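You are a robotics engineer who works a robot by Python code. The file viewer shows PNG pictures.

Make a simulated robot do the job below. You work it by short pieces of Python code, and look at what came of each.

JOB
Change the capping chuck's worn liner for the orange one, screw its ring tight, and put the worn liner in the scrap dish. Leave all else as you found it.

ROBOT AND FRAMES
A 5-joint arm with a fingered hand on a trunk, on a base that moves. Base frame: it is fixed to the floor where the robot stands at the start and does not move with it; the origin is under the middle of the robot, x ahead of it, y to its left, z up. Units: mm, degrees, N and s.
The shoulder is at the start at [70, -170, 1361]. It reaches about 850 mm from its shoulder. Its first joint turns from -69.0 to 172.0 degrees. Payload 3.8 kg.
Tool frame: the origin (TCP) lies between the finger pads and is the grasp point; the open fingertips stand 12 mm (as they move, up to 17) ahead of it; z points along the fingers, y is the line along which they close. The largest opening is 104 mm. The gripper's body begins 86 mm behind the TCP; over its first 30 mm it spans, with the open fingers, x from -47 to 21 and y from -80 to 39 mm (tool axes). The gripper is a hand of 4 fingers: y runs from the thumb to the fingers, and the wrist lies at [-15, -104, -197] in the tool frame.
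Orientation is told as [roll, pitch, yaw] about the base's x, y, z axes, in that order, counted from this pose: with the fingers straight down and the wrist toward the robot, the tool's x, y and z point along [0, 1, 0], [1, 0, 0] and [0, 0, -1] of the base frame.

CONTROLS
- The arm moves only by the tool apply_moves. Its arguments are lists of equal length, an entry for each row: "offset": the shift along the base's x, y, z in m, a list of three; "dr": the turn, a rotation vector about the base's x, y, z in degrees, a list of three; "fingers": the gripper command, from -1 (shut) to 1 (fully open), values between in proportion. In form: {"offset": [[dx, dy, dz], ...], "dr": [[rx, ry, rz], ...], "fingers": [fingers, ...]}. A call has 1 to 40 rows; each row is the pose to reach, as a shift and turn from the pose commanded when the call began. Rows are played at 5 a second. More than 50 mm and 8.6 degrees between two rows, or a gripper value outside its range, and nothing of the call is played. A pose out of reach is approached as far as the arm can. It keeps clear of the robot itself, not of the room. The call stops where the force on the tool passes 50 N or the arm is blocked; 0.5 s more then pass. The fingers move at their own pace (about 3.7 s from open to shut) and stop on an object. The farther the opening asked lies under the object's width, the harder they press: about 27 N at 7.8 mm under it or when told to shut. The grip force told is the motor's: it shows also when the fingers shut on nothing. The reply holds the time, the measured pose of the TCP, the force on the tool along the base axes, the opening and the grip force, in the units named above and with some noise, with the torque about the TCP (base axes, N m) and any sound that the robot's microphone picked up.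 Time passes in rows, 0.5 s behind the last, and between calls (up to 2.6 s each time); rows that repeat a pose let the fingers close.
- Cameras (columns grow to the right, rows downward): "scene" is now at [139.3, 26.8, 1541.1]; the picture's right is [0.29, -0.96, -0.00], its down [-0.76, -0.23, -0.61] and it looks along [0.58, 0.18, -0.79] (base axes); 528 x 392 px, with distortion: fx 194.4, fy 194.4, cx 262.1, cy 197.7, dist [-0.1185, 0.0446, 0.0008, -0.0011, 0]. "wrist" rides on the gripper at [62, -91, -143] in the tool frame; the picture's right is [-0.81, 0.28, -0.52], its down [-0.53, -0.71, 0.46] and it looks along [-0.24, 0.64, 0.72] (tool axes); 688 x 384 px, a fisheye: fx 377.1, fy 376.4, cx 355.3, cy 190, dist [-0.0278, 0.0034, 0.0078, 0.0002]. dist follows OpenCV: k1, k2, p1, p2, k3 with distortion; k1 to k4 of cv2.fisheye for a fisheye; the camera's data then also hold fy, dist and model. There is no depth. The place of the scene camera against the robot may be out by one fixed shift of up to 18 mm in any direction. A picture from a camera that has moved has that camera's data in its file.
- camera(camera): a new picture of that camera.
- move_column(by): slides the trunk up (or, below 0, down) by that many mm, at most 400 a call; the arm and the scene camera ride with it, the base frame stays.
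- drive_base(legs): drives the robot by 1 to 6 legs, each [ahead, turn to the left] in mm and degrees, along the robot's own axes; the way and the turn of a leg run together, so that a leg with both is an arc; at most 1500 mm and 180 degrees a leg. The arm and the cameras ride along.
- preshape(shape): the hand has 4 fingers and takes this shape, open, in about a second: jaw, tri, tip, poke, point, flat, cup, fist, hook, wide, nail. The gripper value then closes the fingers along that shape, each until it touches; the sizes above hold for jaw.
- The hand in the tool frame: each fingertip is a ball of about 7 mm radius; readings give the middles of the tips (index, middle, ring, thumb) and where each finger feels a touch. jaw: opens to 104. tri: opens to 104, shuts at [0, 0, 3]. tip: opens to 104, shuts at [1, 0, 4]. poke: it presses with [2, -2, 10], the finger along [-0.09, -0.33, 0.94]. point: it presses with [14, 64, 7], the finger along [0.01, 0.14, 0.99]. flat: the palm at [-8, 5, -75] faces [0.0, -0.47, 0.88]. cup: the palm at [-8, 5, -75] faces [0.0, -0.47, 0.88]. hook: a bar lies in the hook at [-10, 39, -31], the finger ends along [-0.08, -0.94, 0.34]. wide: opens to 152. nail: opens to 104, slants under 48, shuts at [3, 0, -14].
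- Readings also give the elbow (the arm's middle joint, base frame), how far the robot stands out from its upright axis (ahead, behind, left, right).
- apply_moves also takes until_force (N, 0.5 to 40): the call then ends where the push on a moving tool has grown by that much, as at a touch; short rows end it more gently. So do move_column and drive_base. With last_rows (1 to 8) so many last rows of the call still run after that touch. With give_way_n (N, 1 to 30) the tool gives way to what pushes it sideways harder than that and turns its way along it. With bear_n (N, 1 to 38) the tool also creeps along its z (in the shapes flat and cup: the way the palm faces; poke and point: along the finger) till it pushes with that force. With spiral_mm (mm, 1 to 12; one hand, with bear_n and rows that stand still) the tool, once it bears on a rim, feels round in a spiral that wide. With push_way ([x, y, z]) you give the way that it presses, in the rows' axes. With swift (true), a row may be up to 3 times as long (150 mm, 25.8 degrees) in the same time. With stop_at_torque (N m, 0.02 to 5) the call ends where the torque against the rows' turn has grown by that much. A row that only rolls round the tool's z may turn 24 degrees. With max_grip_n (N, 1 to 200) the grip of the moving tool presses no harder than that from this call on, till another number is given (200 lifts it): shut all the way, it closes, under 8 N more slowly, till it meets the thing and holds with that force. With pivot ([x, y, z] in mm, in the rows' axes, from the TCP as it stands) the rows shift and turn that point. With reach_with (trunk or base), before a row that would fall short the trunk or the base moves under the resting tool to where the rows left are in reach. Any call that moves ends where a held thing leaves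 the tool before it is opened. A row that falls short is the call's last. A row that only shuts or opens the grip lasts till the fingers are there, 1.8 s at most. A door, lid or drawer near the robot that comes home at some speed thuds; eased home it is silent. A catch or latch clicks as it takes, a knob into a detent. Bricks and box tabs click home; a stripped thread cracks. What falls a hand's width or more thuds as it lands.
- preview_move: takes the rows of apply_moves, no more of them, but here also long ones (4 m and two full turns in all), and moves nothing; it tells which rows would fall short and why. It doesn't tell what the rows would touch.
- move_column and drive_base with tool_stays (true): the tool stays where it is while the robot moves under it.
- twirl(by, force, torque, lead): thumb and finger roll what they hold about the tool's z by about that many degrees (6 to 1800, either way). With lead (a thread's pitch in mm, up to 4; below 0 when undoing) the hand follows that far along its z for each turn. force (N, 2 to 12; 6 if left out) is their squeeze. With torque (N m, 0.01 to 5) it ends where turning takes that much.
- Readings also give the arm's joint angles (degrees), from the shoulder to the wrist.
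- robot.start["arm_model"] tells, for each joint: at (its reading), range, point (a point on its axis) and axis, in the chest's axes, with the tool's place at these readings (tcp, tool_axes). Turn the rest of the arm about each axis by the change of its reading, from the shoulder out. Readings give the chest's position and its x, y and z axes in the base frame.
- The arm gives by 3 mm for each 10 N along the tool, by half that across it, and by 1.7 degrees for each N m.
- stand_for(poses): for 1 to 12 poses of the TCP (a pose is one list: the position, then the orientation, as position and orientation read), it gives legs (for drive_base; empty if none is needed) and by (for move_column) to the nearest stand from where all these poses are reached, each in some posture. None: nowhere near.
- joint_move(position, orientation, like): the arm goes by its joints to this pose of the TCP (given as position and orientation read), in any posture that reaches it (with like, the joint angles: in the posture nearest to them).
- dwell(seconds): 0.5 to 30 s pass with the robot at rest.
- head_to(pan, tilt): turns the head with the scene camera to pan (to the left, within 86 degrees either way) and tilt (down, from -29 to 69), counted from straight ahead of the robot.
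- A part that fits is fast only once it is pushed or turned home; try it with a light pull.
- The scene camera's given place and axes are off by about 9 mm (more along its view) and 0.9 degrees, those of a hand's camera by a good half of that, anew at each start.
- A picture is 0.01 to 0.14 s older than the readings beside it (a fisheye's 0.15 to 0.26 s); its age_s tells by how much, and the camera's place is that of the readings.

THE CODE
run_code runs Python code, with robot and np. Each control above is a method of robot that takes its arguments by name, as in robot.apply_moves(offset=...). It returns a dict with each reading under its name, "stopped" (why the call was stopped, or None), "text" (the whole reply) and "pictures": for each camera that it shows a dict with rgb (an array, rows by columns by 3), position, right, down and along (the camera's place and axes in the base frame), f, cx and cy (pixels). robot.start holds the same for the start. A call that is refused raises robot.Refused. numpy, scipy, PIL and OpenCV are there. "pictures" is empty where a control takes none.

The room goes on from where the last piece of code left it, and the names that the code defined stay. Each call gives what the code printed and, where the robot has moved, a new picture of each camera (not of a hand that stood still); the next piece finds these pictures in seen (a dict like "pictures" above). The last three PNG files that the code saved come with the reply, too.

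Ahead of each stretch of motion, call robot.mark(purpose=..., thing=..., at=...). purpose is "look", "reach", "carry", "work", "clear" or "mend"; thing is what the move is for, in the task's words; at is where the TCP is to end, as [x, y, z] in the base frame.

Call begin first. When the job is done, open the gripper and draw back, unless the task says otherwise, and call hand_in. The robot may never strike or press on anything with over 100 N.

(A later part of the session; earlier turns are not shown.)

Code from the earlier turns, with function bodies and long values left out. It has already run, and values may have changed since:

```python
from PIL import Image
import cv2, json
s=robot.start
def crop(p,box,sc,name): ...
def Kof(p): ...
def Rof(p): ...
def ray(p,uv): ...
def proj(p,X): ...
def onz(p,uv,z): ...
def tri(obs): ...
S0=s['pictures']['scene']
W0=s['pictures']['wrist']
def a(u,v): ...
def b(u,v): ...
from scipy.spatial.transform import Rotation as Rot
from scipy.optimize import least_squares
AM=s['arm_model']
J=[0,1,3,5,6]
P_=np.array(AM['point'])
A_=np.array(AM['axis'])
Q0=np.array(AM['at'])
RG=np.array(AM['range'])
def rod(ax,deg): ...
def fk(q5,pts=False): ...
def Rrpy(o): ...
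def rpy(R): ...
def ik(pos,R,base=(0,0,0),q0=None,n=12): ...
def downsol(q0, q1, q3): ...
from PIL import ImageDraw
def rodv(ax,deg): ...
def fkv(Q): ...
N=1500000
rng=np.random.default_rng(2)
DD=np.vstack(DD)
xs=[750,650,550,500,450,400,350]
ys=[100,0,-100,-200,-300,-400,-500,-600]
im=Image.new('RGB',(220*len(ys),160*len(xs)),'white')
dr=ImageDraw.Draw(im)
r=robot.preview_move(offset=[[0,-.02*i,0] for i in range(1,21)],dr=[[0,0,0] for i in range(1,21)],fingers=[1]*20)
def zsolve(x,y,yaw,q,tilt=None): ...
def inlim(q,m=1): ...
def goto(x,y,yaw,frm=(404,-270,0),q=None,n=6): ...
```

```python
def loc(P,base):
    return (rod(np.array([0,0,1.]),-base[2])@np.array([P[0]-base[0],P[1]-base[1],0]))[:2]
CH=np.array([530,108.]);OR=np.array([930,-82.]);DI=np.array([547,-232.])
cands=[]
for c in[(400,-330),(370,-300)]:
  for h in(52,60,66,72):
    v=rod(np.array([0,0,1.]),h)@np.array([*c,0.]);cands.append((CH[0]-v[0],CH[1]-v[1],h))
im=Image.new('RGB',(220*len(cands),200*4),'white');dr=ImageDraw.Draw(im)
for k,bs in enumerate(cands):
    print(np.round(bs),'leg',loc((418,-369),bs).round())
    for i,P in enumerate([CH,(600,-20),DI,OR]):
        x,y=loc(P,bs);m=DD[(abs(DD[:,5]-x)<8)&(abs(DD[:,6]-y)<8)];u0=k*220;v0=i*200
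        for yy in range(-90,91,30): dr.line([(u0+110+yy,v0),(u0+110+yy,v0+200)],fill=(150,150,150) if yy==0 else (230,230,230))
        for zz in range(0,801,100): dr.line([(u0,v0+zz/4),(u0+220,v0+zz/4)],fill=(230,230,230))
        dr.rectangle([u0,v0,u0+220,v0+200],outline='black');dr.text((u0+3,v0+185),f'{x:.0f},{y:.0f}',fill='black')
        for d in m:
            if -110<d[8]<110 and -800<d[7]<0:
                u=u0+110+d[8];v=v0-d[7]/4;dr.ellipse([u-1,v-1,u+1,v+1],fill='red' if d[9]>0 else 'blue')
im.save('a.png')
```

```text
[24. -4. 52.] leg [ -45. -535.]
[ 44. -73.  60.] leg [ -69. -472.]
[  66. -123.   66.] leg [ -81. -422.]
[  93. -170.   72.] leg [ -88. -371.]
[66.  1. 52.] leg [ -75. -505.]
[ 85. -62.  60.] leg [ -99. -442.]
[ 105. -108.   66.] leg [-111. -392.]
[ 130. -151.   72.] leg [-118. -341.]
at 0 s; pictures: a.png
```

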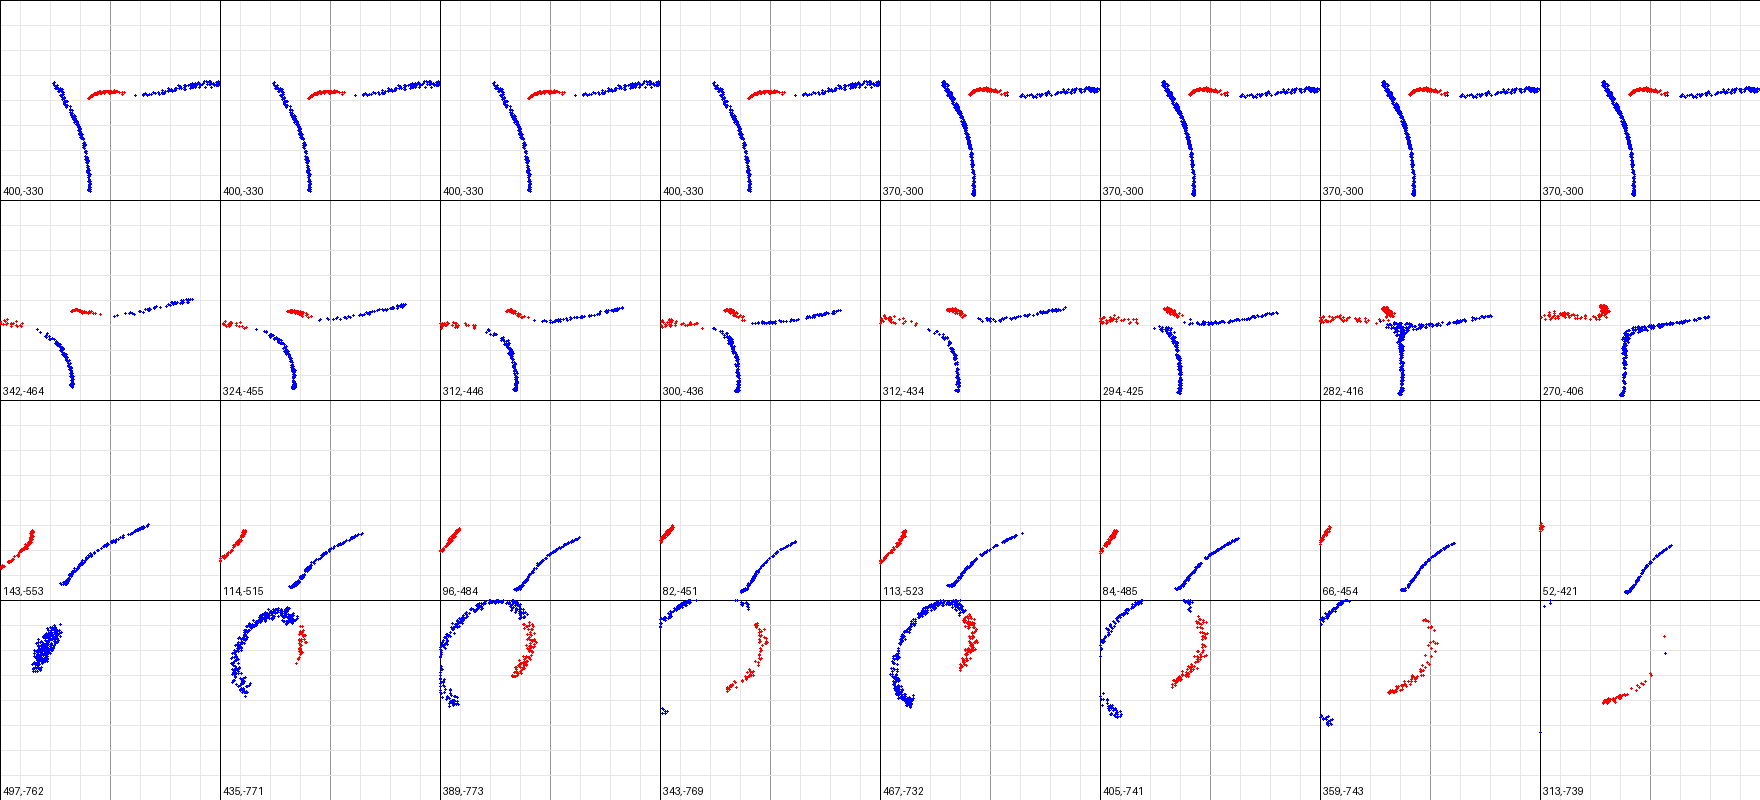

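```python
def manif(way,q,frm,step=25,astep=7):
    out=[];c0=np.array(frm,float)
    for w in way:
        w=np.array(w,float);n=int(max(1,np.ceil(max(np.linalg.norm((w-c0)[:2])/step,abs(w[2]-c0[2])/astep))))
        for t in np.linspace(0,1,n+1)[1:]:
            c=c0*(1-t)+w*t;q,z,e=zsolve(*c,q);out.append((c,z,q,e))
        c0=w
    return out
def prev0(way,show=False,**k):
    m=manif(way,Q0[J],(404.1,-269.5,0),**k)
    r=robot.preview_move(offset=[[(c[0]-404.1)/1e3,(c[1]+269.5)/1e3,(z+332.1)/1e3] for c,z,q,e in m],dr=[[0,0,c[2]] for c,z,q,e in m],fingers=[1]*len(m))
    if show:
        for i,(c,z,q,e) in enumerate(m): print(i+1,c.round(),round(z),q.round(),round(e,1),inlim(q))
    print(len(m),r['text'].split('\n')[0])
prev0([(404,-270,0),(404,-270,84)],True)
prev0([(385,-310,0),(385,-310,98)],True)
prev0([(385,-310,0),(385,-310,-21)])
prev0([(385,-310,20),(300,-420,25),(84,-485,20)],True,step=40)
prev0([(385,-310,0),(413,-749,-22)],True,step=40)
```

```text
1 [ 404. -270.    0.] -332 [-53. 131. 137. -47. 131.] 0.0 True
2 [ 404. -270.    7.] -329 [-50. 126. 135. -40. 121.] 0.0 True
3 [ 404. -270.   14.] -330 [-48. 122. 133. -33. 111.] 0.0 True
4 [ 404. -270.   21.] -332 [-48. 120. 131. -27. 104.] 0.0 True
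5 [ 404. -270.   28.] -334 [-47. 119. 129. -20.  97.] 0.0 True
6 [ 404. -270.   35.] -335 [-47. 118. 126. -13.  91.] 0.0 True
7 [ 404. -270.   42.] -334 [-47. 119. 124.  -6.  86.] 0.0 True
8 [ 404. -270.   49.] -331 [-47. 120. 121.   1.  82.] 0.0 True
9 [ 404. -270.   56.] -327 [-47. 121. 119.   7.  77.] 0.0 True
10 [ 404. -270.   63.] -321 [-46. 123. 116.  14.  73.] 0.0 True
11 [ 404. -270.   70.] -314 [-46. 125. 114.  20.  69.] 0.0 True
12 [ 404. -270.   77.] -306 [-46. 128. 112.  26.  65.] 0.0 True
13 [ 404. -270.   84.] -297 [-46. 130. 110.  32.  61.] 0.0 True
13 every row is in reach
1 [ 395. -290.    0.] -346 [-53. 122. 135. -45. 122.] 0.0 True
2 [ 385. -310.    0.] -363 [-53. 114. 132. -42. 114.] 0.0 True
3 [ 385. -310.    7.] -367 [-52. 110. 130. -36. 105.] 0.0 True
4 [ 385. -310.   14.] -372 [-51. 108. 128. -29.  97.] 0.0 True
5 [ 385. -310.   21.] -375 [-51. 107. 125. -22.  91.] 0.0 True
6 [ 385. -310.   28.] -378 [-51. 108. 122. -15.  85.] 0.0 True
7 [ 385. -310.   35.] -378 [-51. 109. 120.  -8.  81.] 0.0 True
8 [ 385. -310.   42.] -377 [-51. 110. 117.  -2.  76.] 0.0 True
9 [ 385. -310.   49.] -375 [-52. 112. 115.   5.  72.] 0.0 True
10 [ 385. -310.   56.] -371 [-52. 114. 113.  11.  68.] 0.0 True
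11 [ 385. -310.   63.] -367 [-53. 117. 110.  17.  64.] 0.0 True
12 [ 385. -310.   70.] -362 [-53. 119. 108.  22.  61.] 0.0 True
13 [ 385. -310.   77.] -357 [-54. 122. 106.  27.  57.] 0.0 True
14 [ 385. -310.   84.] -352 [-54. 125. 104.  32.  53.] 0.0 True
15 [ 385. -310.   91.] -349 [-55. 127. 102.  37.  48.] 0.0 True
16 [ 385. -310.   98.] -346 [-57. 130. 100.  41.  44.] 0.0 True
16 every row is in reach
5 would fall short: row 5 (row 5: joint 1 at its end (1 is at the shoulder); short by 7.0 mm and 1.0 degrees; no clear posture reaches the last pose from here; it does with the base -300.0 mm ahead and 0.0 to the left and the trunk moved by -300.0; with reach_with the robot looks for a place from which the rows are in reach)
1 [ 398. -283.    7.] -341 [-51. 121. 134. -39. 116.] 0.0 True
2 [ 391. -296.   13.] -357 [-50. 113. 130. -31. 102.] 0.0 True
3 [ 385. -310.   20.] -375 [-51. 108. 125. -23.  92.] 0.0 True
4 [ 364. -338.   21.] -407 [-53.  99. 120. -17.  82.] 0.0 True
5 [ 342. -365.   22.] -436 [-55.  92. 114. -11.  74.] 0.0 True
6 [ 321. -392.   24.] -460 [-56.  87. 108.  -4.  68.] 0.0 True
7 [ 300. -420.   25.] -478 [-57.  84. 102.   3.  63.] 0.0 True
8 [ 264. -431.   24.] -501 [-59.  78.  99.   6.  58.] 0.0 True
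9 [ 228. -442.   23.] -521 [-60.  72.  95.   9.  53.] 0.0 True
10 [ 192. -452.   22.] -539 [-61.  68.  91.  14.  49.] 0.0 True
11 [ 156. -463.   22.] -553 [-62.  63.  86.  18.  45.] 0.0 True
12 [ 120. -474.   21.] -564 [-62.  60.  81.  23.  42.] 0.0 True
13 [  84. -485.   20.] -572 [-63.  56.  76.  29.  39.] 0.0 True
13 every row is in reach
1 [ 395. -290.    0.] -346 [-53. 122. 135. -45. 122.] 0.0 True
2 [ 385. -310.    0.] -363 [-53. 114. 132. -42. 114.] 0.0 True
3 [ 388. -350.   -2.] -386 [-53. 107. 125. -36. 108.] 0.0 True
4 [ 390. -390.   -4.] -404 [-54. 102. 118. -30. 106.] 0.0 True
5 [ 393. -430.   -6.] -417 [-54. 100. 110. -24. 105.] 0.0 True
6 [ 395. -470.   -8.] -424 [-54.  98. 103. -18. 105.] 0.0 True
7 [ 398. -510.  -10.] -425 [-54.  98.  96. -12. 106.] 0.0 True
8 [ 400. -549.  -12.] -420 [-55.  98.  88.  -6. 108.] 0.0 True
9 [ 403. -589.  -14.] -409 [-55.  99.  81.   1. 110.] 0.0 True
10 [ 405. -629.  -16.] -392 [-56. 100.  72.   8. 113.] 0.0 True
11 [ 408. -669.  -18.] -366 [-57. 102.  63.  16. 117.] 0.0 True
12 [ 410. -709.  -20.] -328 [-58. 104.  53.  25. 121.] 0.0 True
13 [ 413. -749.  -22.] -265 [-59. 107.  38.  38. 126.] 0.0 True
13 every row is in reach
at 0 s; pictures: scene, wrist
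```

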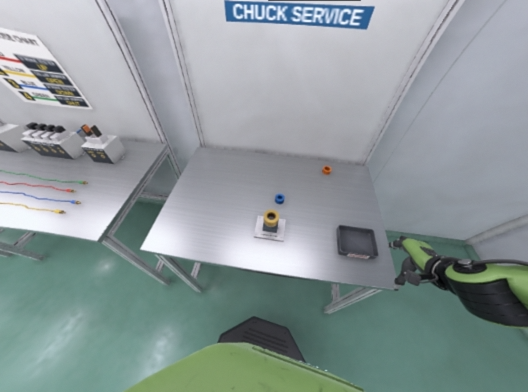

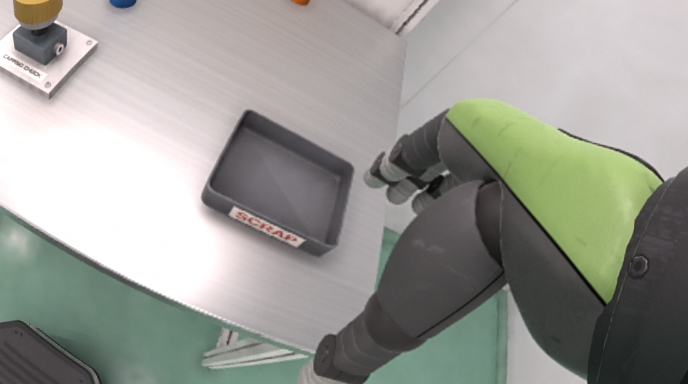

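```python
def avg(cam,n=4):
    ps=[robot.camera(camera=cam)['pictures'][cam] for _ in range(n)]
    p=dict(ps[0]);p['rgb']=np.mean([x['rgb'] for x in ps],0).round().astype(np.uint8)
    for k in('position','right','down','along'): p[k]=np.mean([x[k] for x in ps],0)
    return p
S0=avg('scene',6);W0=avg('wrist',6)
r=robot.camera(camera='wrist');print(r['text']);print(r.keys())
robot.mark(purpose='look',thing='capping chuck',at=[403,-270,1028])
r=robot.head_to(pan=10,tilt=20);print(r['text'])
```

```text
taken
dict_keys(['stopped', 'text', 'taken', 'pictures'])
time_s: 1.4
position: [402.6, -269.9, 1028.2]
orientation: [0.0, 0.1, 0.0]
wrist_force: [-0.1, 0.2, 0.4]
moment: [0.03, 0.02, 0.01]
gripper_width: 103.6
finger_force: 0.0
shape: jaw
fingertips: [[5.9, 58.4, 2.8], [-11.3, 59.2, 4.1], [-28.6, 59.1, 0.3], [0.5, -58.8, 2.0]]
joint angles: [-53.0, 131.6, 0.0, 136.6, 0.0, -46.6, 131.6]
elbow: [267.1, -422.5, 1474.9]
trunk travel left (down, up): [-813.0, 127.0]
robot x, y, heading: [1.0, 1.3, 0.2]
stands out: [480.0, 272.0, 309.0, 503.0]
chest position: [0.6, -0.2, 1361.1]
chest axes: [[1.0, 0.0, 0.0], [0.0, 1.0, 0.0002], [0.0, -0.0002, 1.0]]
head pan, tilt: [10.1, 20.0]
at 1 s; pictures: scene, wrist
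```

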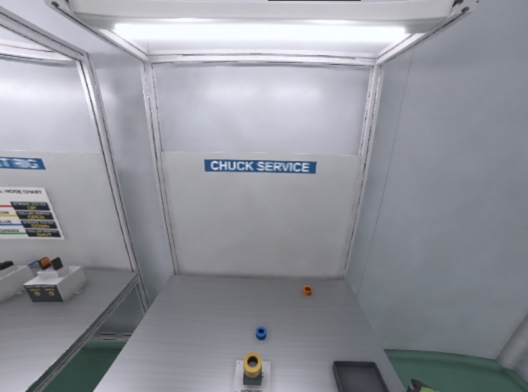

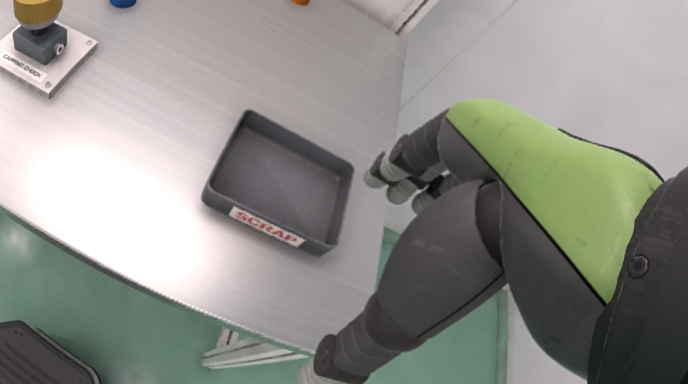

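```python
S1=seen['scene']
def moved(p,bs,dz=0):
    Rb=rod(np.array([0,0,1.]),bs[2]);q=dict(p);q['position']=Rb@p['position']+[bs[0],bs[1],dz]
    for k in('right','down','along'): q[k]=Rb@p[k]
    return q
for bs in[(139,0,h) for h in(0,10,20,30,40,50,62)]+[(83,-105,62)]:
    print(bs,proj(moved(W0,bs),[[530,108,915],[670,108,850],[930,-82,850]]).round().tolist())
```

```text
(139, 0, 0) [[-66.0, 68.0], [43.0, 38.0], [265.0, 17.0]]
(139, 0, 10) [[-20.0, 94.0], [98.0, 68.0], [332.0, 73.0]]
(139, 0, 20) [[27.0, 135.0], [155.0, 113.0], [397.0, 143.0]]
(139, 0, 30) [[77.0, 196.0], [214.0, 174.0], [453.0, 225.0]]
(139, 0, 40) [[131.0, 275.0], [272.0, 250.0], [496.0, 312.0]]
(139, 0, 50) [[187.0, 367.0], [323.0, 334.0], [524.0, 398.0]]
(139, 0, 62) [[246.0, 476.0], [369.0, 436.0], [538.0, 498.0]]
(83, -105, 62) [[303.0, 329.0], [398.0, 331.0], [549.0, 424.0]]
at 1 s; pictures: none, as the robot has not moved
```

```python
LOG=[]
def show(r,full=False):
    global L
    L=r;LOG.append({k:v for k,v in r.items() if k!='pictures'})
    skip=('elbow','trunk travel','stands out','chest axes','head pan') 
    print(r['text'] if full else ' | '.join(l for l in r['text'].split('\n') if not l.startswith(skip)))
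    return r
robot.mark(purpose='reach',thing="the capping chuck's ring",at=[511,125,1028])
robot.head_to(pan=-48,tilt=55)
show(robot.drive_base(legs=[[139,0],[0,34]]),True)
W1=avg('wrist');S2=avg('scene')
crop(W1,(20,130,280,330),5,'a.png')
```

```text
time_s: 6.2
position: [623.6, 3.4, 1028.1]
orientation: [0.0, -0.1, 34.2]
wrist_force: [-0.5, -0.7, -0.3]
moment: [0.0, -0.02, -0.01]
gripper_width: 103.6
finger_force: 0.0
shape: jaw
fingertips: [[5.9, 58.4, 2.8], [-11.3, 59.2, 4.1], [-28.6, 59.1, 0.3], [0.5, -58.8, 2.0]]
joint angles: [-53.0, 131.7, 0.0, 136.5, 0.0, -46.6, 131.7]
elbow: [599.1, -197.2, 1472.5]
trunk travel left (down, up): [-813.0, 127.0]
robot x, y, heading: [140.1, 1.0, 34.0]
stands out: [480.0, 272.0, 309.0, 504.0]
chest position: [137.5, -0.7, 1361.2]
chest axes: [[0.8267, 0.5626, 0.0005], [-0.5626, 0.8267, 0.0006], [0.0, -0.0008, 1.0]]
head pan, tilt: [-47.9, 55.0]
at 6 s; pictures: scene, wrist, a.png
```

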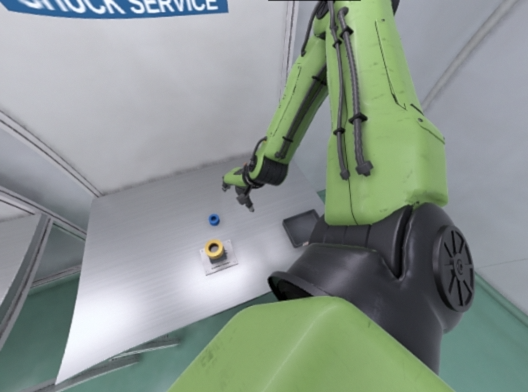

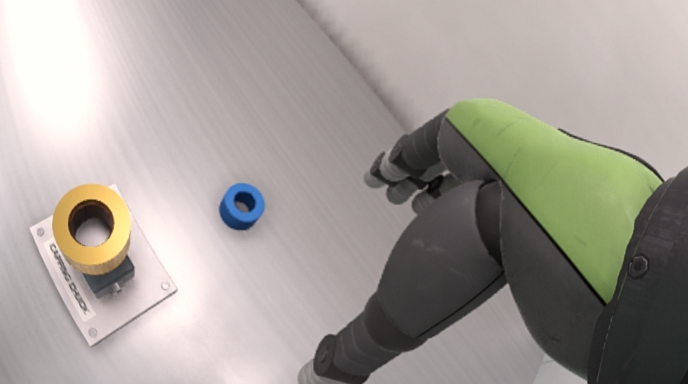

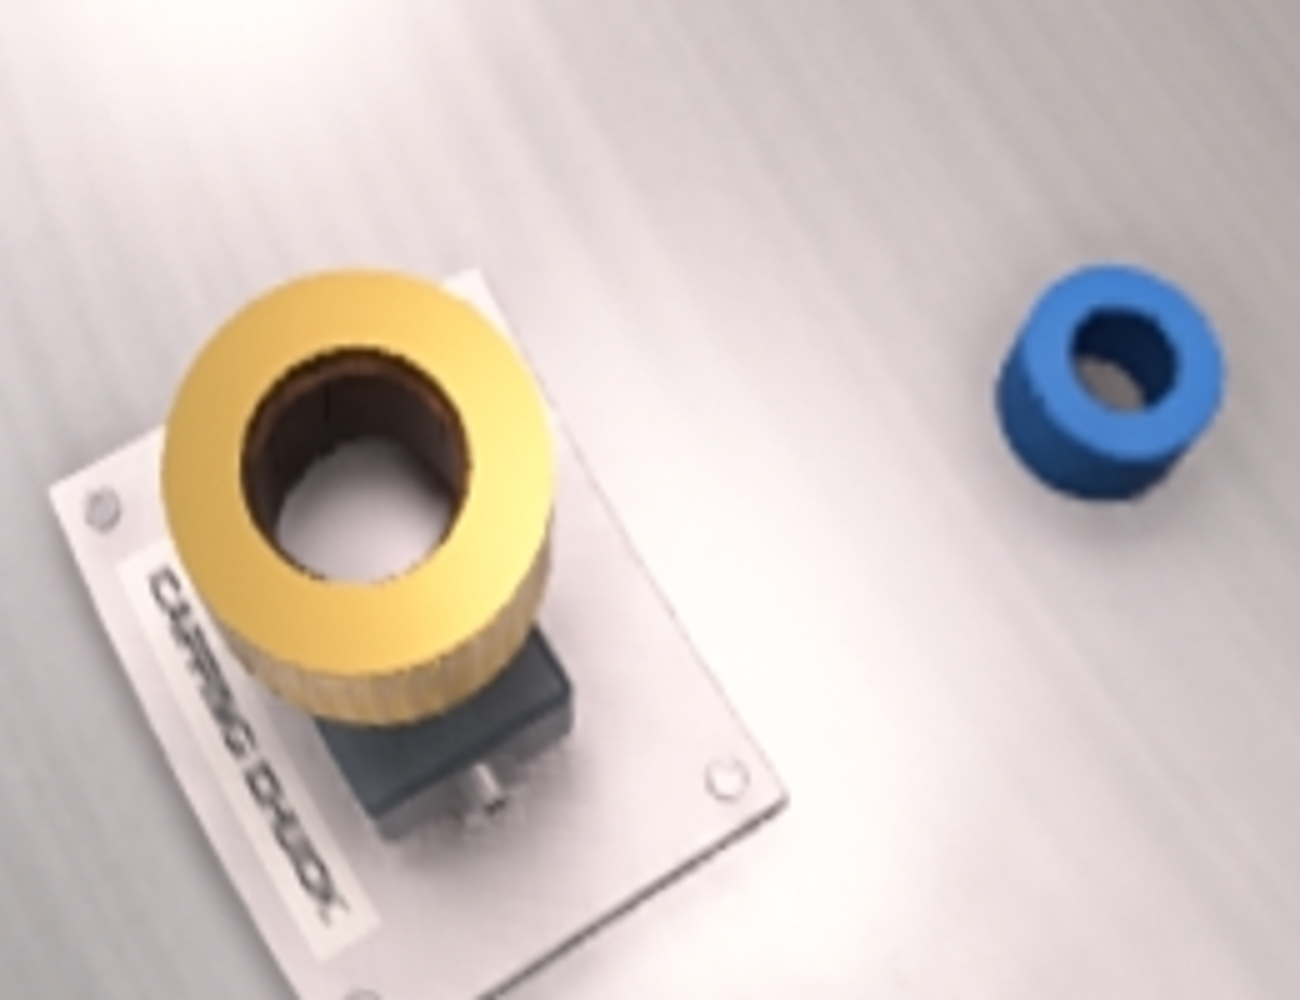

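```python
def c1(u,v): return (20+(u+.5)/5-.5,130+(v+.5)/5-.5)
print('far right corner',tri([(W0,b(589,248)),(W1,c1(787,796))]))
print('far right bolt',tri([(W0,b(535,255)),(W1,c1(727,779))]))
print('near right bolt',tri([(W0,b(287,508)),(W1,(92.5,331.8))]))
print('block near right top',tri([(W0,b(264,293)),(W1,c1(374,811))]))
print('block far right top',tri([(W0,b(400,178)),(W1,c1(570,678))]))
for z in(835,840,845):
    A=[onz(W1,uv,z) for uv in(c1(727,779),c1(101,510),(92.5,331.8))];print(z,np.round(A,1).tolist(),((A[0]+A[1])/2).round(1))
for z in(905,915,925,935): print(onz(W1,c1(357,467),z).round(1),np.linalg.norm(onz(W1,c1(162,467),z)-onz(W1,c1(554,467),z)))
```

```text
far right corner (array([580.8,  57.5, 839.4]), [1.2, 1.2])
far right bolt (array([571.7,  64.8, 839.4]), [0.8, 0.8])
near right bolt (array([492.5,  53.9, 837.8]), [0.5, 0.5])
block near right top (array([509.1,  77.7, 866. ]), [0.1, 0.1])
block far right top (array([550.2,  85.7, 862.6]), [1.0, 1.0])
835 [[571.9, 66.2, 835.0], [476.8, 154.9, 835.0], [492.0, 54.7, 835.0]] [524.4 110.5 835. ]
840 [[571.1, 65.2, 840.0], [477.4, 152.6, 840.0], [492.3, 53.9, 840.0]] [524.2 108.9 840. ]
845 [[570.2, 64.3, 845.0], [478.0, 150.3, 845.0], [492.7, 53.2, 845.0]] [524.1 107.3 845. ]
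[525.7 115.8 905. ] 62.335504014508565
[525.2 111.5 915. ] 59.990300703202706
[524.8 107.3 925. ] 57.645097391896904
[524.4 103.1 935. ] 55.2998940805912
at 6 s; pictures: none, as the robot has not moved
```

```python
show(robot.drive_base(legs=[[0,27.8],[-120,0]]),True)
W2=avg('wrist');S3=avg('scene')
crop(W2,(220,244,440,384),6,'a.png')
```

```text
time_s: 8.9
position: [510.6, 130.5, 1028.3]
orientation: [0.1, 0.3, 62.6]
wrist_force: [0.1, 0.0, -0.7]
moment: [-0.02, 0.01, 0.01]
gripper_width: 103.6
finger_force: 0.0
shape: jaw
fingertips: [[5.9, 58.4, 2.8], [-11.3, 59.2, 4.1], [-28.6, 59.1, 0.3], [0.5, -58.8, 2.0]]
joint angles: [-53.0, 131.7, 0.0, 136.5, 0.0, -46.5, 131.7]
elbow: [583.8, -65.8, 1473.3]
trunk travel left (down, up): [-813.0, 127.0]
robot x, y, heading: [83.1, -109.4, 62.7]
stands out: [483.0, 272.0, 309.0, 503.0]
chest position: [85.5, -103.4, 1360.8]
chest axes: [[0.4603, 0.8878, -0.0027], [-0.8878, 0.4603, 0.0002], [0.0014, 0.0024, 1.0]]
head pan, tilt: [-47.9, 55.0]
at 9 s; pictures: scene, wrist, a.png
```

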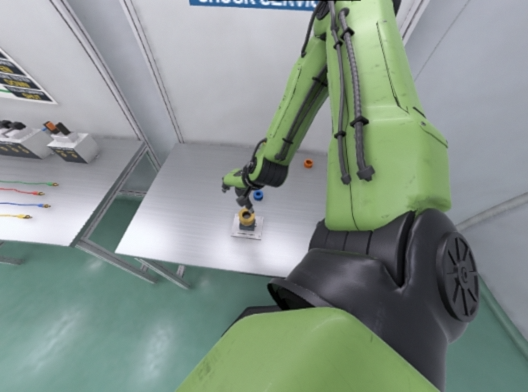

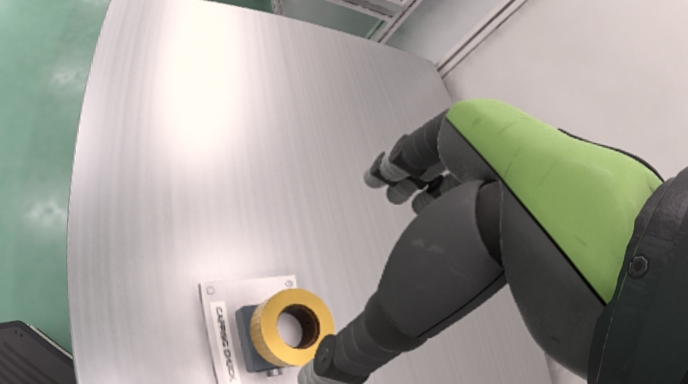

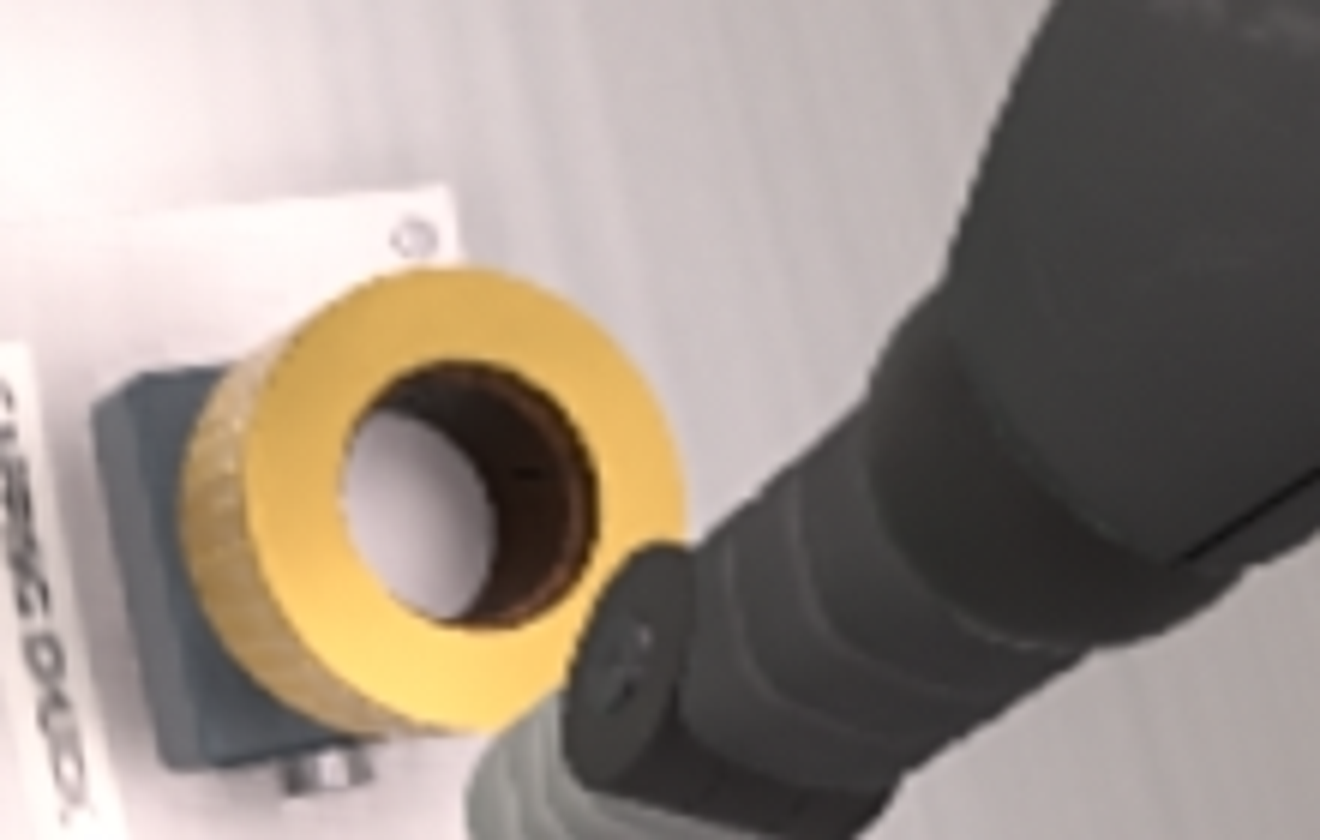

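```python
def c2(u,v): return (220+(u+.5)/6-.5,244+(v+.5)/6-.5)
print('ring',tri([(W1,c1(356,465)),(W2,c2(470,496))]))
print('NL bolt',tri([(W1,c1(101,510)),(W2,(211,290))]))
print('FL corner',tri([(W1,c1(475,269)),(W2,c2(447,186))]))
def circ(c,r,n=72,R=np.eye(3)):
    t=np.linspace(0,2*np.pi,n,endpoint=False);return np.array(c)+np.c_[r*np.cos(t),r*np.sin(t),0*t]@R.T
def overlay(p,box,sc,name,sets=(),gamma=1):
    arr=(255*(np.asarray(p['rgb'])/255.)**gamma).astype(np.uint8)
    im=Image.fromarray(arr).crop(box);im=im.resize((im.width*sc,im.height*sc),Image.BICUBIC);d=ImageDraw.Draw(im)
    for X,col in zip(sets,['red','cyan','lime','magenta','blue','yellow']*3):
        for u,v in proj(p,X):
            u=(u-box[0]+.5)*sc-.5;v=(v-box[1]+.5)*sc-.5;d.ellipse([u-1.2,v-1.2,u+1.2,v+1.2],fill=col)
    im.save(name)
C=tri([(W1,c1(356,465)),(W2,c2(470,496))])[0]
sets=[circ(C,29),circ(C-[0,0,26],29),circ(C,17)]
overlay(W0,(0,0,110,100),7,'a.png',sets);overlay(W1,(35,170,150,300),7,'b.png',sets);overlay(W2,(230,270,350,384),7,'c.png',sets)
print(tri([(S0,a(582,110)),(S3,(308.3,161.8))]),tri([(S0,a(248,395)),(S3,(247.5,214.5))]))
```

```text
ring (array([526.1, 114.8, 911.2]), [1.4, 1.4])
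NL bolt (array([476.9, 159.3, 828.4]), [1.6, 1.6])
FL corner (array([566. , 182.6, 823.1]), [0.6, 0.6])
(array([958.8, -86.2, 823.1]), [0.4, 0.4]) (array([546.8, 113.6, 881.4]), [0.9, 0.9])
at 9 s; pictures: a.png, b.png, c.png
```

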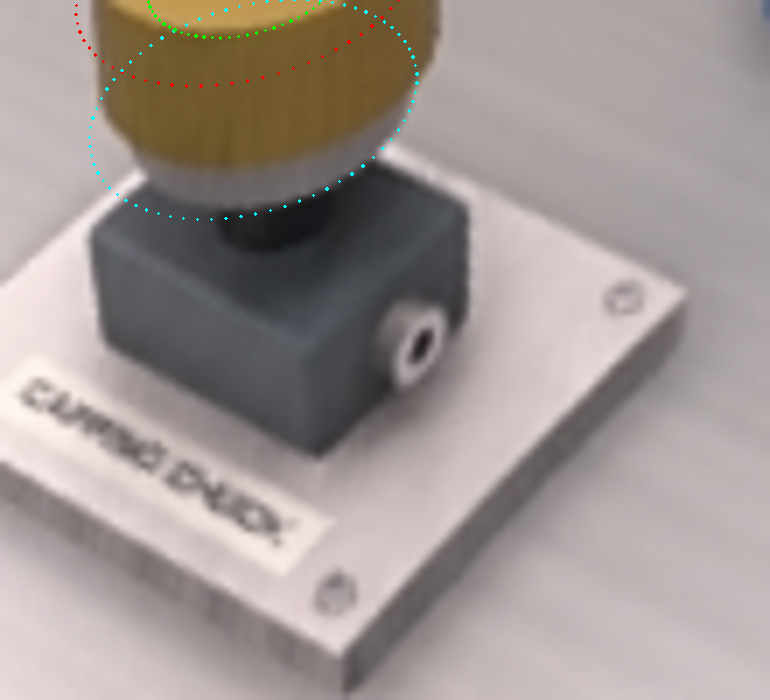

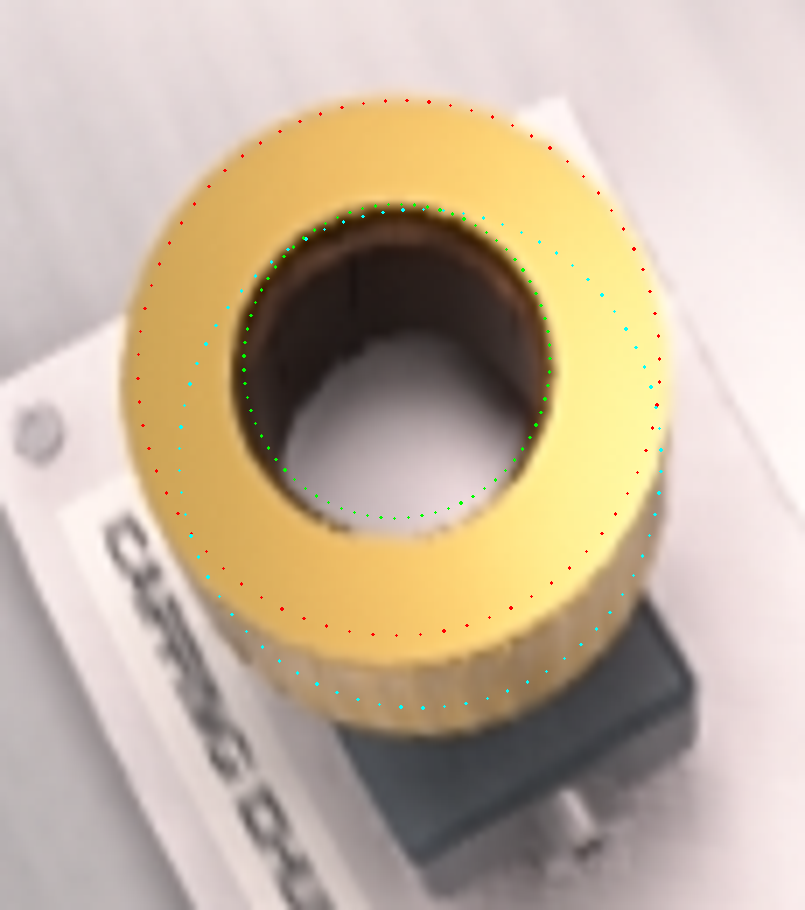

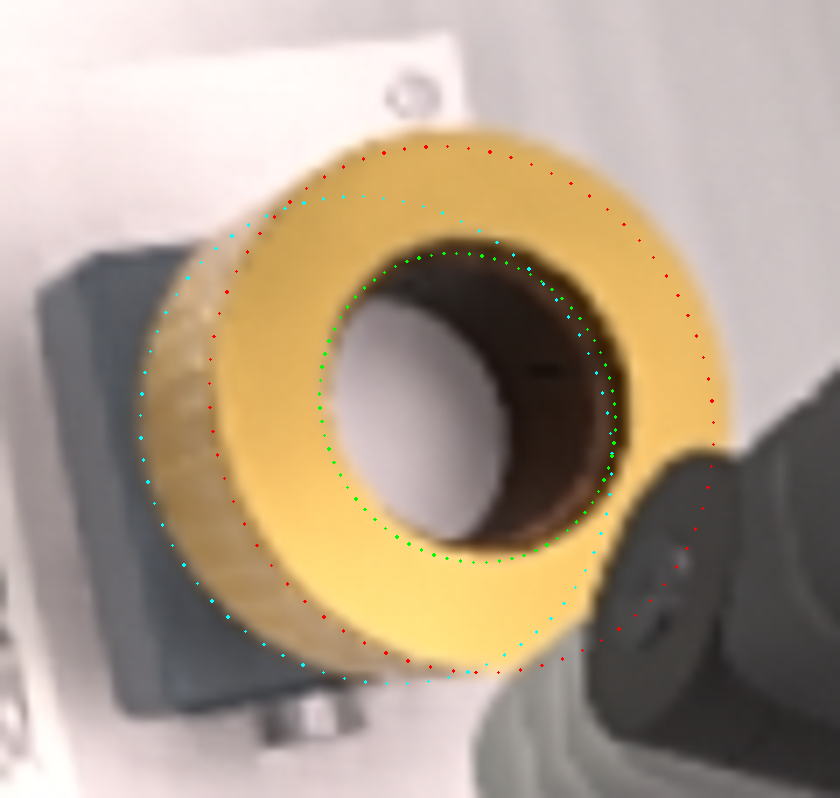

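```python
def tipsets(p,r,rad=7):
    R=Rrpy(r['orientation']);out=[]
    for t in r['fingertips']:
        X=np.array(r['position'])+R@t;d=X-p['position'];d/=np.linalg.norm(d);u=np.cross(d,[0,0,1]);u/=np.linalg.norm(u)
        out.append(circ(X,rad,40,np.array([u,np.cross(d,u),d]).T))
    return out
overlay(W2,(350,140,460,230),9,'a.png',tipsets(W2,L));overlay(W2,(280,320,380,384),9,'b.png',tipsets(W2,L))
for p,r in((W0,s),(W1,LOG[0]),(W2,LOG[1])):
    R=Rrpy(r['orientation']);print((R.T@(p['position']-r['position'])).round(1),(R.T@Rof(p)).round(4).tolist())
print(robot.preview_move(offset=[[0,0,0]],dr=[[0,0,0]],fingers=[1])['text'])
print([(np.array(L['position'])+Rrpy(L['orientation'])@t).round(1) for t in L['fingertips']])
print(onz(W2,c2(470,496),921))
```

```text
[  62.1  -89.6 -143.1] [[-0.8109, -0.5325, -0.2426], [0.2746, -0.7124, 0.6459], [-0.5168, 0.457, 0.724]]
[  60.9  -89.8 -142.9] [[-0.8105, -0.5335, -0.2418], [0.277, -0.7128, 0.6443], [-0.5161, 0.4554, 0.7255]]
[  62.3  -91.2 -141.3] [[-0.8097, -0.5335, -0.2445], [0.2743, -0.7124, 0.6461], [-0.5188, 0.4561, 0.7231]]
every row is in reach
fingertips at the last pose, as now bent (base frame): [[531.0, 182.0, 1025.0], [546.0, 176.0, 1024.0], [561.0, 168.0, 1028.0], [482.0, 76.0, 1026.0]]
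[array([ 532.2,  185.1, 1025.2]), array([ 547.9,  177.8, 1023.9]), array([ 563.2,  169.8, 1027.6]), array([ 483.1,   78.5, 1026.6])]
[522.8307052  114.49508859 921.        ]
at 9 s; pictures: scene, wrist, a.png, b.png
```

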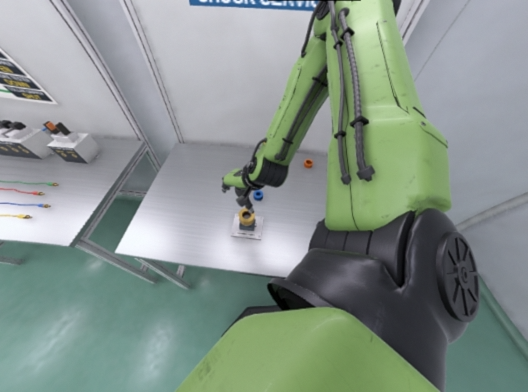

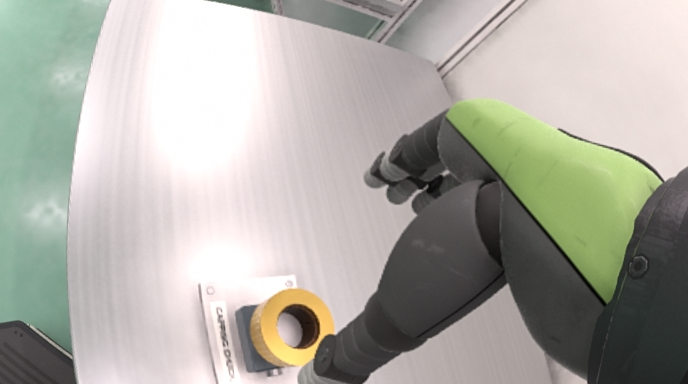

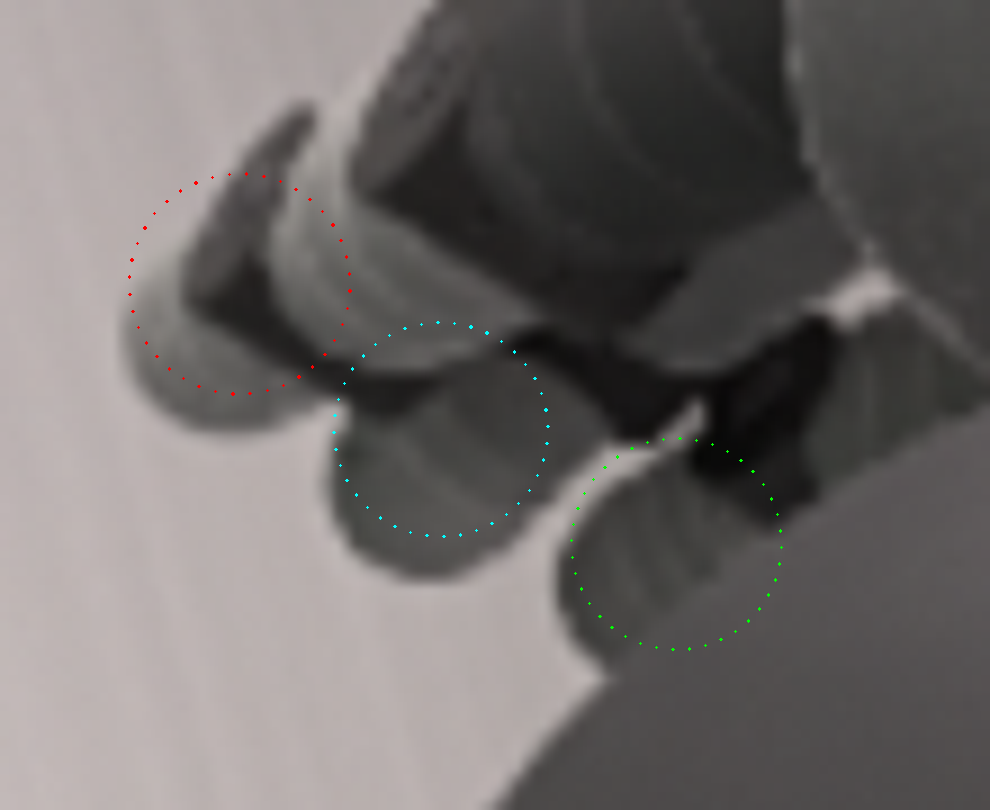

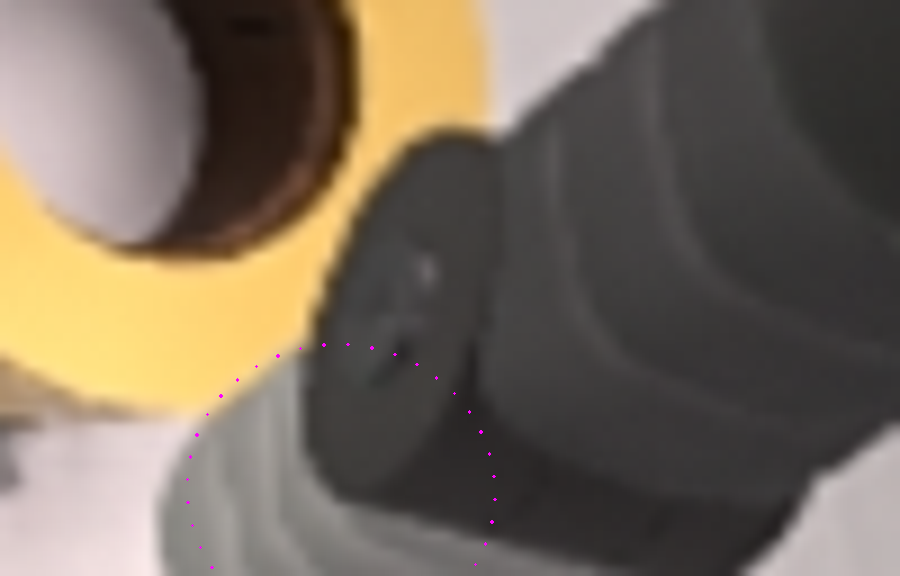

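```python
BASE=np.array([83.6,-106.7,62.6]);Z=np.array([0,0,1.])
RB=rod(Z,BASE[2])
def w2l(P): return loc(P,BASE)
def l2w(p,H): return RB@np.array(p,float)+[BASE[0],BASE[1],H]
ST=dict(H=1361.1,q=Q0[J].copy(),f=1.0)
ST['p']=l2w(AM['tcp'],ST['H']);ST['R']=Rrpy([0,0,BASE[2]])
def wf(w): return float(np.clip(w/52-1,-1,1))
def cyaw(): return (rpy(ST['R'])[2]-BASE[2]+180)%360-180
def plan(way,step=25,astep=7):
    # way: world x, y and yaw against the robot; rows lie on what the arm can reach
    m=manif([(*w2l(w),w[2]) for w in way],ST['q'],(*w2l(ST['p']),cyaw()),step,astep)
    for c,z,q,e in m: assert e<.5 and inlim(q,.5),(c,q,e)
    return [dict(p=l2w([c[0],c[1],z],ST['H']),R=Rrpy([0,0,c[2]+BASE[2]]),q=q,f=ST['f']) for c,z,q,e in m]
def args(rows):
    return dict(offset=[((w['p']-ST['p'])/1e3).tolist() for w in rows],dr=[Rot.from_matrix(w['R']@ST['R'].T).as_rotvec(degrees=True).tolist() for w in rows],fingers=[float(w['f']) for w in rows])
def play(rows,**k):
    r=robot.apply_moves(**args(rows),**k);ST.update({a:rows[-1][a] for a in 'pRqf'});show(r)
    print('  cmd',ST['p'].round(1),rpy(ST['R']).round(1),ST['q'].round(1));return r
def col(by,**k):
    r=robot.move_column(by=float(by),**k);show(r)
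    if r['stopped']: by=1361.1+127-r['trunk travel left (down, up)'][1]-ST['H']
    ST['H']+=by;ST['p']=ST['p']+[0,0,by];print('  cmd',ST['p'].round(1),round(ST['H'],1),r['trunk travel left (down, up)']);return r
def hold(n=1,f=None): return [dict(p=ST['p'],R=ST['R'],q=ST['q'],f=ST['f'] if f is None else f)]*n
V=[]
def view(n=3):
    p=avg('wrist',n);p['r']=LOG[-1];V.append(p);print('view',len(V)-1);return p
rows=plan([(523,112,-8)]);print([(w['p'].round(),w['q'].round()) for w in rows])
robot.mark(purpose='reach',thing="the capping chuck's ring",at=[523,112,912])
show(robot.preshape(shape='tri'));view()
play(rows);view()
col(960-ST['p'][2]);view()
```

```text
[(array([ 516.,  120., 1019.]), array([-55., 131., 136., -49., 134.])), (array([ 523.,  112., 1009.]), array([-57., 130., 135., -52., 137.]))]
time_s: 9.8 | position: [509.2, 128.8, 1028.1] | orientation: [0.0, 0.0, 62.6] | wrist_force: [0.4, -0.2, -0.5] | moment: [0.05, -0.01, 0.02] | gripper_width: 102.3 | finger_force: 0.0 | shape: tri | fingertips: [[7.8, 58.4, 3.0], [-8.6, 58.9, 4.5], [-24.6, -5.6, -51.6], [0.4, -60.1, 2.6]] | joint angles: [-53.0, 131.7, 0.0, 136.5, 0.0, -46.5, 131.7] | robot x, y, heading: [83.1, -109.4, 62.7] | chest position: [84.2, -107.6, 1360.3]
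view 0
time_s: 10.8 | position: [524.2, 110.0, 1008.3] | orientation: [0.1, 0.0, 54.9] | wrist_force: [0.2, -0.2, 0.6] | moment: [0.01, 0.0, 0.0] | gripper_width: 102.3 | finger_force: 0.0 | shape: tri | fingertips: [[7.8, 58.4, 3.0], [-8.6, 58.9, 4.5], [-25.0, -6.9, -55.8], [0.4, -60.1, 2.6]] | joint angles: [-57.1, 129.5, 0.0, 135.5, 0.0, -51.4, 136.0] | joints allow a turn about the tool's z of: [0.0, 0.0] | robot x, y, heading: [83.1, -109.4, 62.7] | chest position: [84.3, -107.4, 1360.3]
  cmd [ 523.   112.  1009.1] [ 0.   0.  54.6] [-57.4 130.4 135.5 -51.8 137. ]
view 1
time_s: 11.7 | position: [523.4, 111.7, 958.8] | orientation: [0.0, 0.0, 54.9] | wrist_force: [0.2, 0.3, 0.7] | moment: [0.04, -0.01, -0.01] | gripper_width: 102.3 | finger_force: 0.0 | shape: tri | fingertips: [[7.8, 58.4, 3.0], [-8.6, 58.9, 4.5], [-25.0, -6.9, -55.8], [0.4, -60.1, 2.6]] | joint angles: [-57.2, 129.9, 0.0, 135.5, 0.0, -51.6, 136.3] | robot x, y, heading: [83.1, -109.4, 62.7] | chest position: [83.9, -106.2, 1310.9]
  cmd [523. 112. 960.] 1312.0 [-764.0, 176.0]
view 2
at 12 s; pictures: scene, wrist
```

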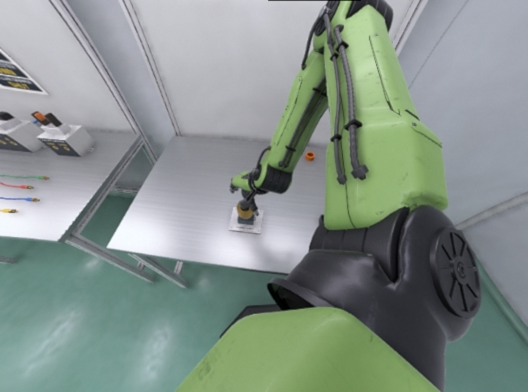

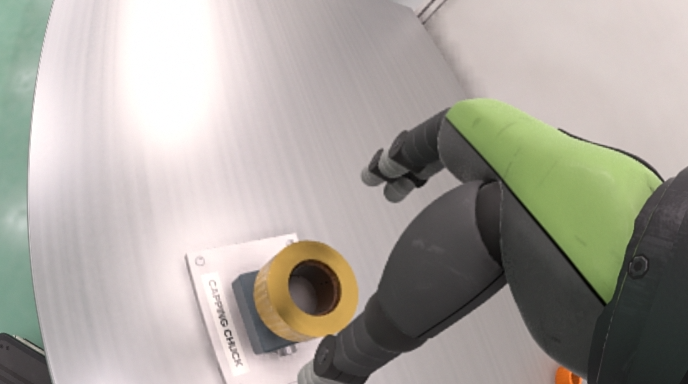

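```python
from scipy.ndimage import map_coordinates,gaussian_filter1d
T=[Rrpy(r['orientation']).T@(p['position']-r['position']) for p,r in [(W0,s),(W1,LOG[0]),(W2,LOG[1])]+[(v,v['r']) for v in V]]
print(np.round(T,1),np.mean(T,0))
CT=np.array([61.9,-90.6,-142.8]);CR=Rot.from_matrix([Rrpy(r['orientation']).T@Rof(p) for p,r in [(W0,s),(W1,LOG[0]),(W2,LOG[1])]+[(v,v['r']) for v in V]]).mean().as_matrix()
def corr(p,k):
    # k: shift (tool axes) and turn (camera axes, degrees) of the true camera
    q=dict(p);R=Rof(p);q['position']=p['position']+R@CR.T@k[:3];R=R@Rot.from_rotvec(k[3:6],degrees=True).as_matrix();q['right'],q['down'],q['along']=R.T;return q
TC=dict(V[0]);TC['position']=CT;TC['right'],TC['down'],TC['along']=CR.T
tipobs=[([5.9,58.6,2.9],(350+228.5/9-.5,140+323.5/9-.5)),([-11.2,59.2,4.1],(350+430.5/9-.5,140+477.5/9-.5)),([-28.4,59.5,0.2],(350+664.5/9-.5,140+585.5/9-.5))]
def tipres(k): return np.concatenate([(proj(corr(TC,k),X)[0]-uv)/1.2 for X,uv in tipobs]+[k[:3]/3,k[3:6]/.35])
KC=least_squares(tipres,np.zeros(6)).x;print(KC.round(2))
def edges(p,c,r,w=4,n=90,feat=None,sign=0,thr=6,R=np.eye(3),sel=None):
    uv=proj(p,circ(c,r,n,R));nv=proj(p,circ(c,r+.5,n,R))-uv;tg=np.roll(uv,-1,0)-np.roll(uv,1,0);nn=np.c_[tg[:,1],-tg[:,0]];nn/=np.linalg.norm(nn,axis=1)[:,None];nn*=np.sign((nn*nv).sum(1))[:,None]
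    img=np.asarray(p['rgb'],float);F=feat(img);ts=np.arange(-w,w+.01,.2);out=[]
    for i,(u,d) in enumerate(zip(uv,nn)):
        if sel is not None and not sel(360*i/n,u): continue
        if not(w<u[0]<img.shape[1]-w-1 and w<u[1]<img.shape[0]-w-1): continue
        pts=u+ts[:,None]*d;g=gaussian_filter1d(map_coordinates(F,[pts[:,1],pts[:,0]],order=1),3,order=1)*5
        g=abs(g) if sign==0 else g*sign;j=g.argmax()
        if g[j]>thr and 1<j<len(ts)-2: out.append(pts[j])
    return np.array(out).reshape(-1,2)
def rays(p,uv):
    n=cv2.fisheye.undistortPoints(np.array(uv,float).reshape(-1,1,2),Kof(p),np.array(p['dist'],float)).reshape(-1,2);return np.c_[n,np.ones(len(n))]@Rof(p).T
def cres(p,uv,c,r):
    d=rays(p,uv);o=p['position'];t=(c[2]-o[2])/d[:,2];X=o+d*t[:,None]
    return (np.linalg.norm(X[:,:2]-c[:2],axis=1)-r)*377/np.linalg.norm(np.array(c)-o)
gold=lambda I:I[...,0]-I[...,2]
red=lambda I:I[...,0]
x=np.array([523,110,919,29,17.2])
for w in(8,4,2.5):
    E=[(v,edges(corr(v,KC),x[:3],x[3],w,feat=gold,sign=-1,thr=12),edges(corr(v,KC),x[:3],x[4],w,feat=red,sign=1,thr=15)) for v in V]
    f=lambda x:np.concatenate([np.r_[cres(corr(v,KC),eo,x[:3],x[3]),cres(corr(v,KC),ei,x[:3],x[4])] for v,eo,ei in E])
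    r=least_squares(f,x,loss='cauchy',f_scale=.5);x=r.x;print(x.round(2),np.median(abs(r.fun)),len(r.fun))
RING=x.copy()
sets=[circ(x[:3],x[3]),circ(x[:3]-[0,0,26],x[3]),circ(x[:3],x[4])]
overlay(corr(V[2],KC),(225,225,375,365),7,'a.png',sets);overlay(corr(V[0],KC),(230,270,350,384),7,'b.png',sets)
```

```text
[[  62.1  -89.6 -143.1]
 [  60.9  -89.8 -142.9]
 [  62.3  -91.2 -141.3]
 [  61.5  -91.8 -143.3]
 [  63.4  -90.3 -143.5]
 [  61.7  -90.8 -142.3]] [  61.99071399  -90.60068459 -142.73433721]
[ 0.92  1.46 -0.5   0.1  -0.01 -0.05]
[541.84 119.16 877.07  34.43  20.23] 0.22267068045183722 467
[542.04 119.25 876.61  34.49  20.25] 0.2263771773021455 463
[542.02 119.24 876.65  34.48  20.25] 0.29204371795711875 462
at 12 s; pictures: a.png, b.png
```

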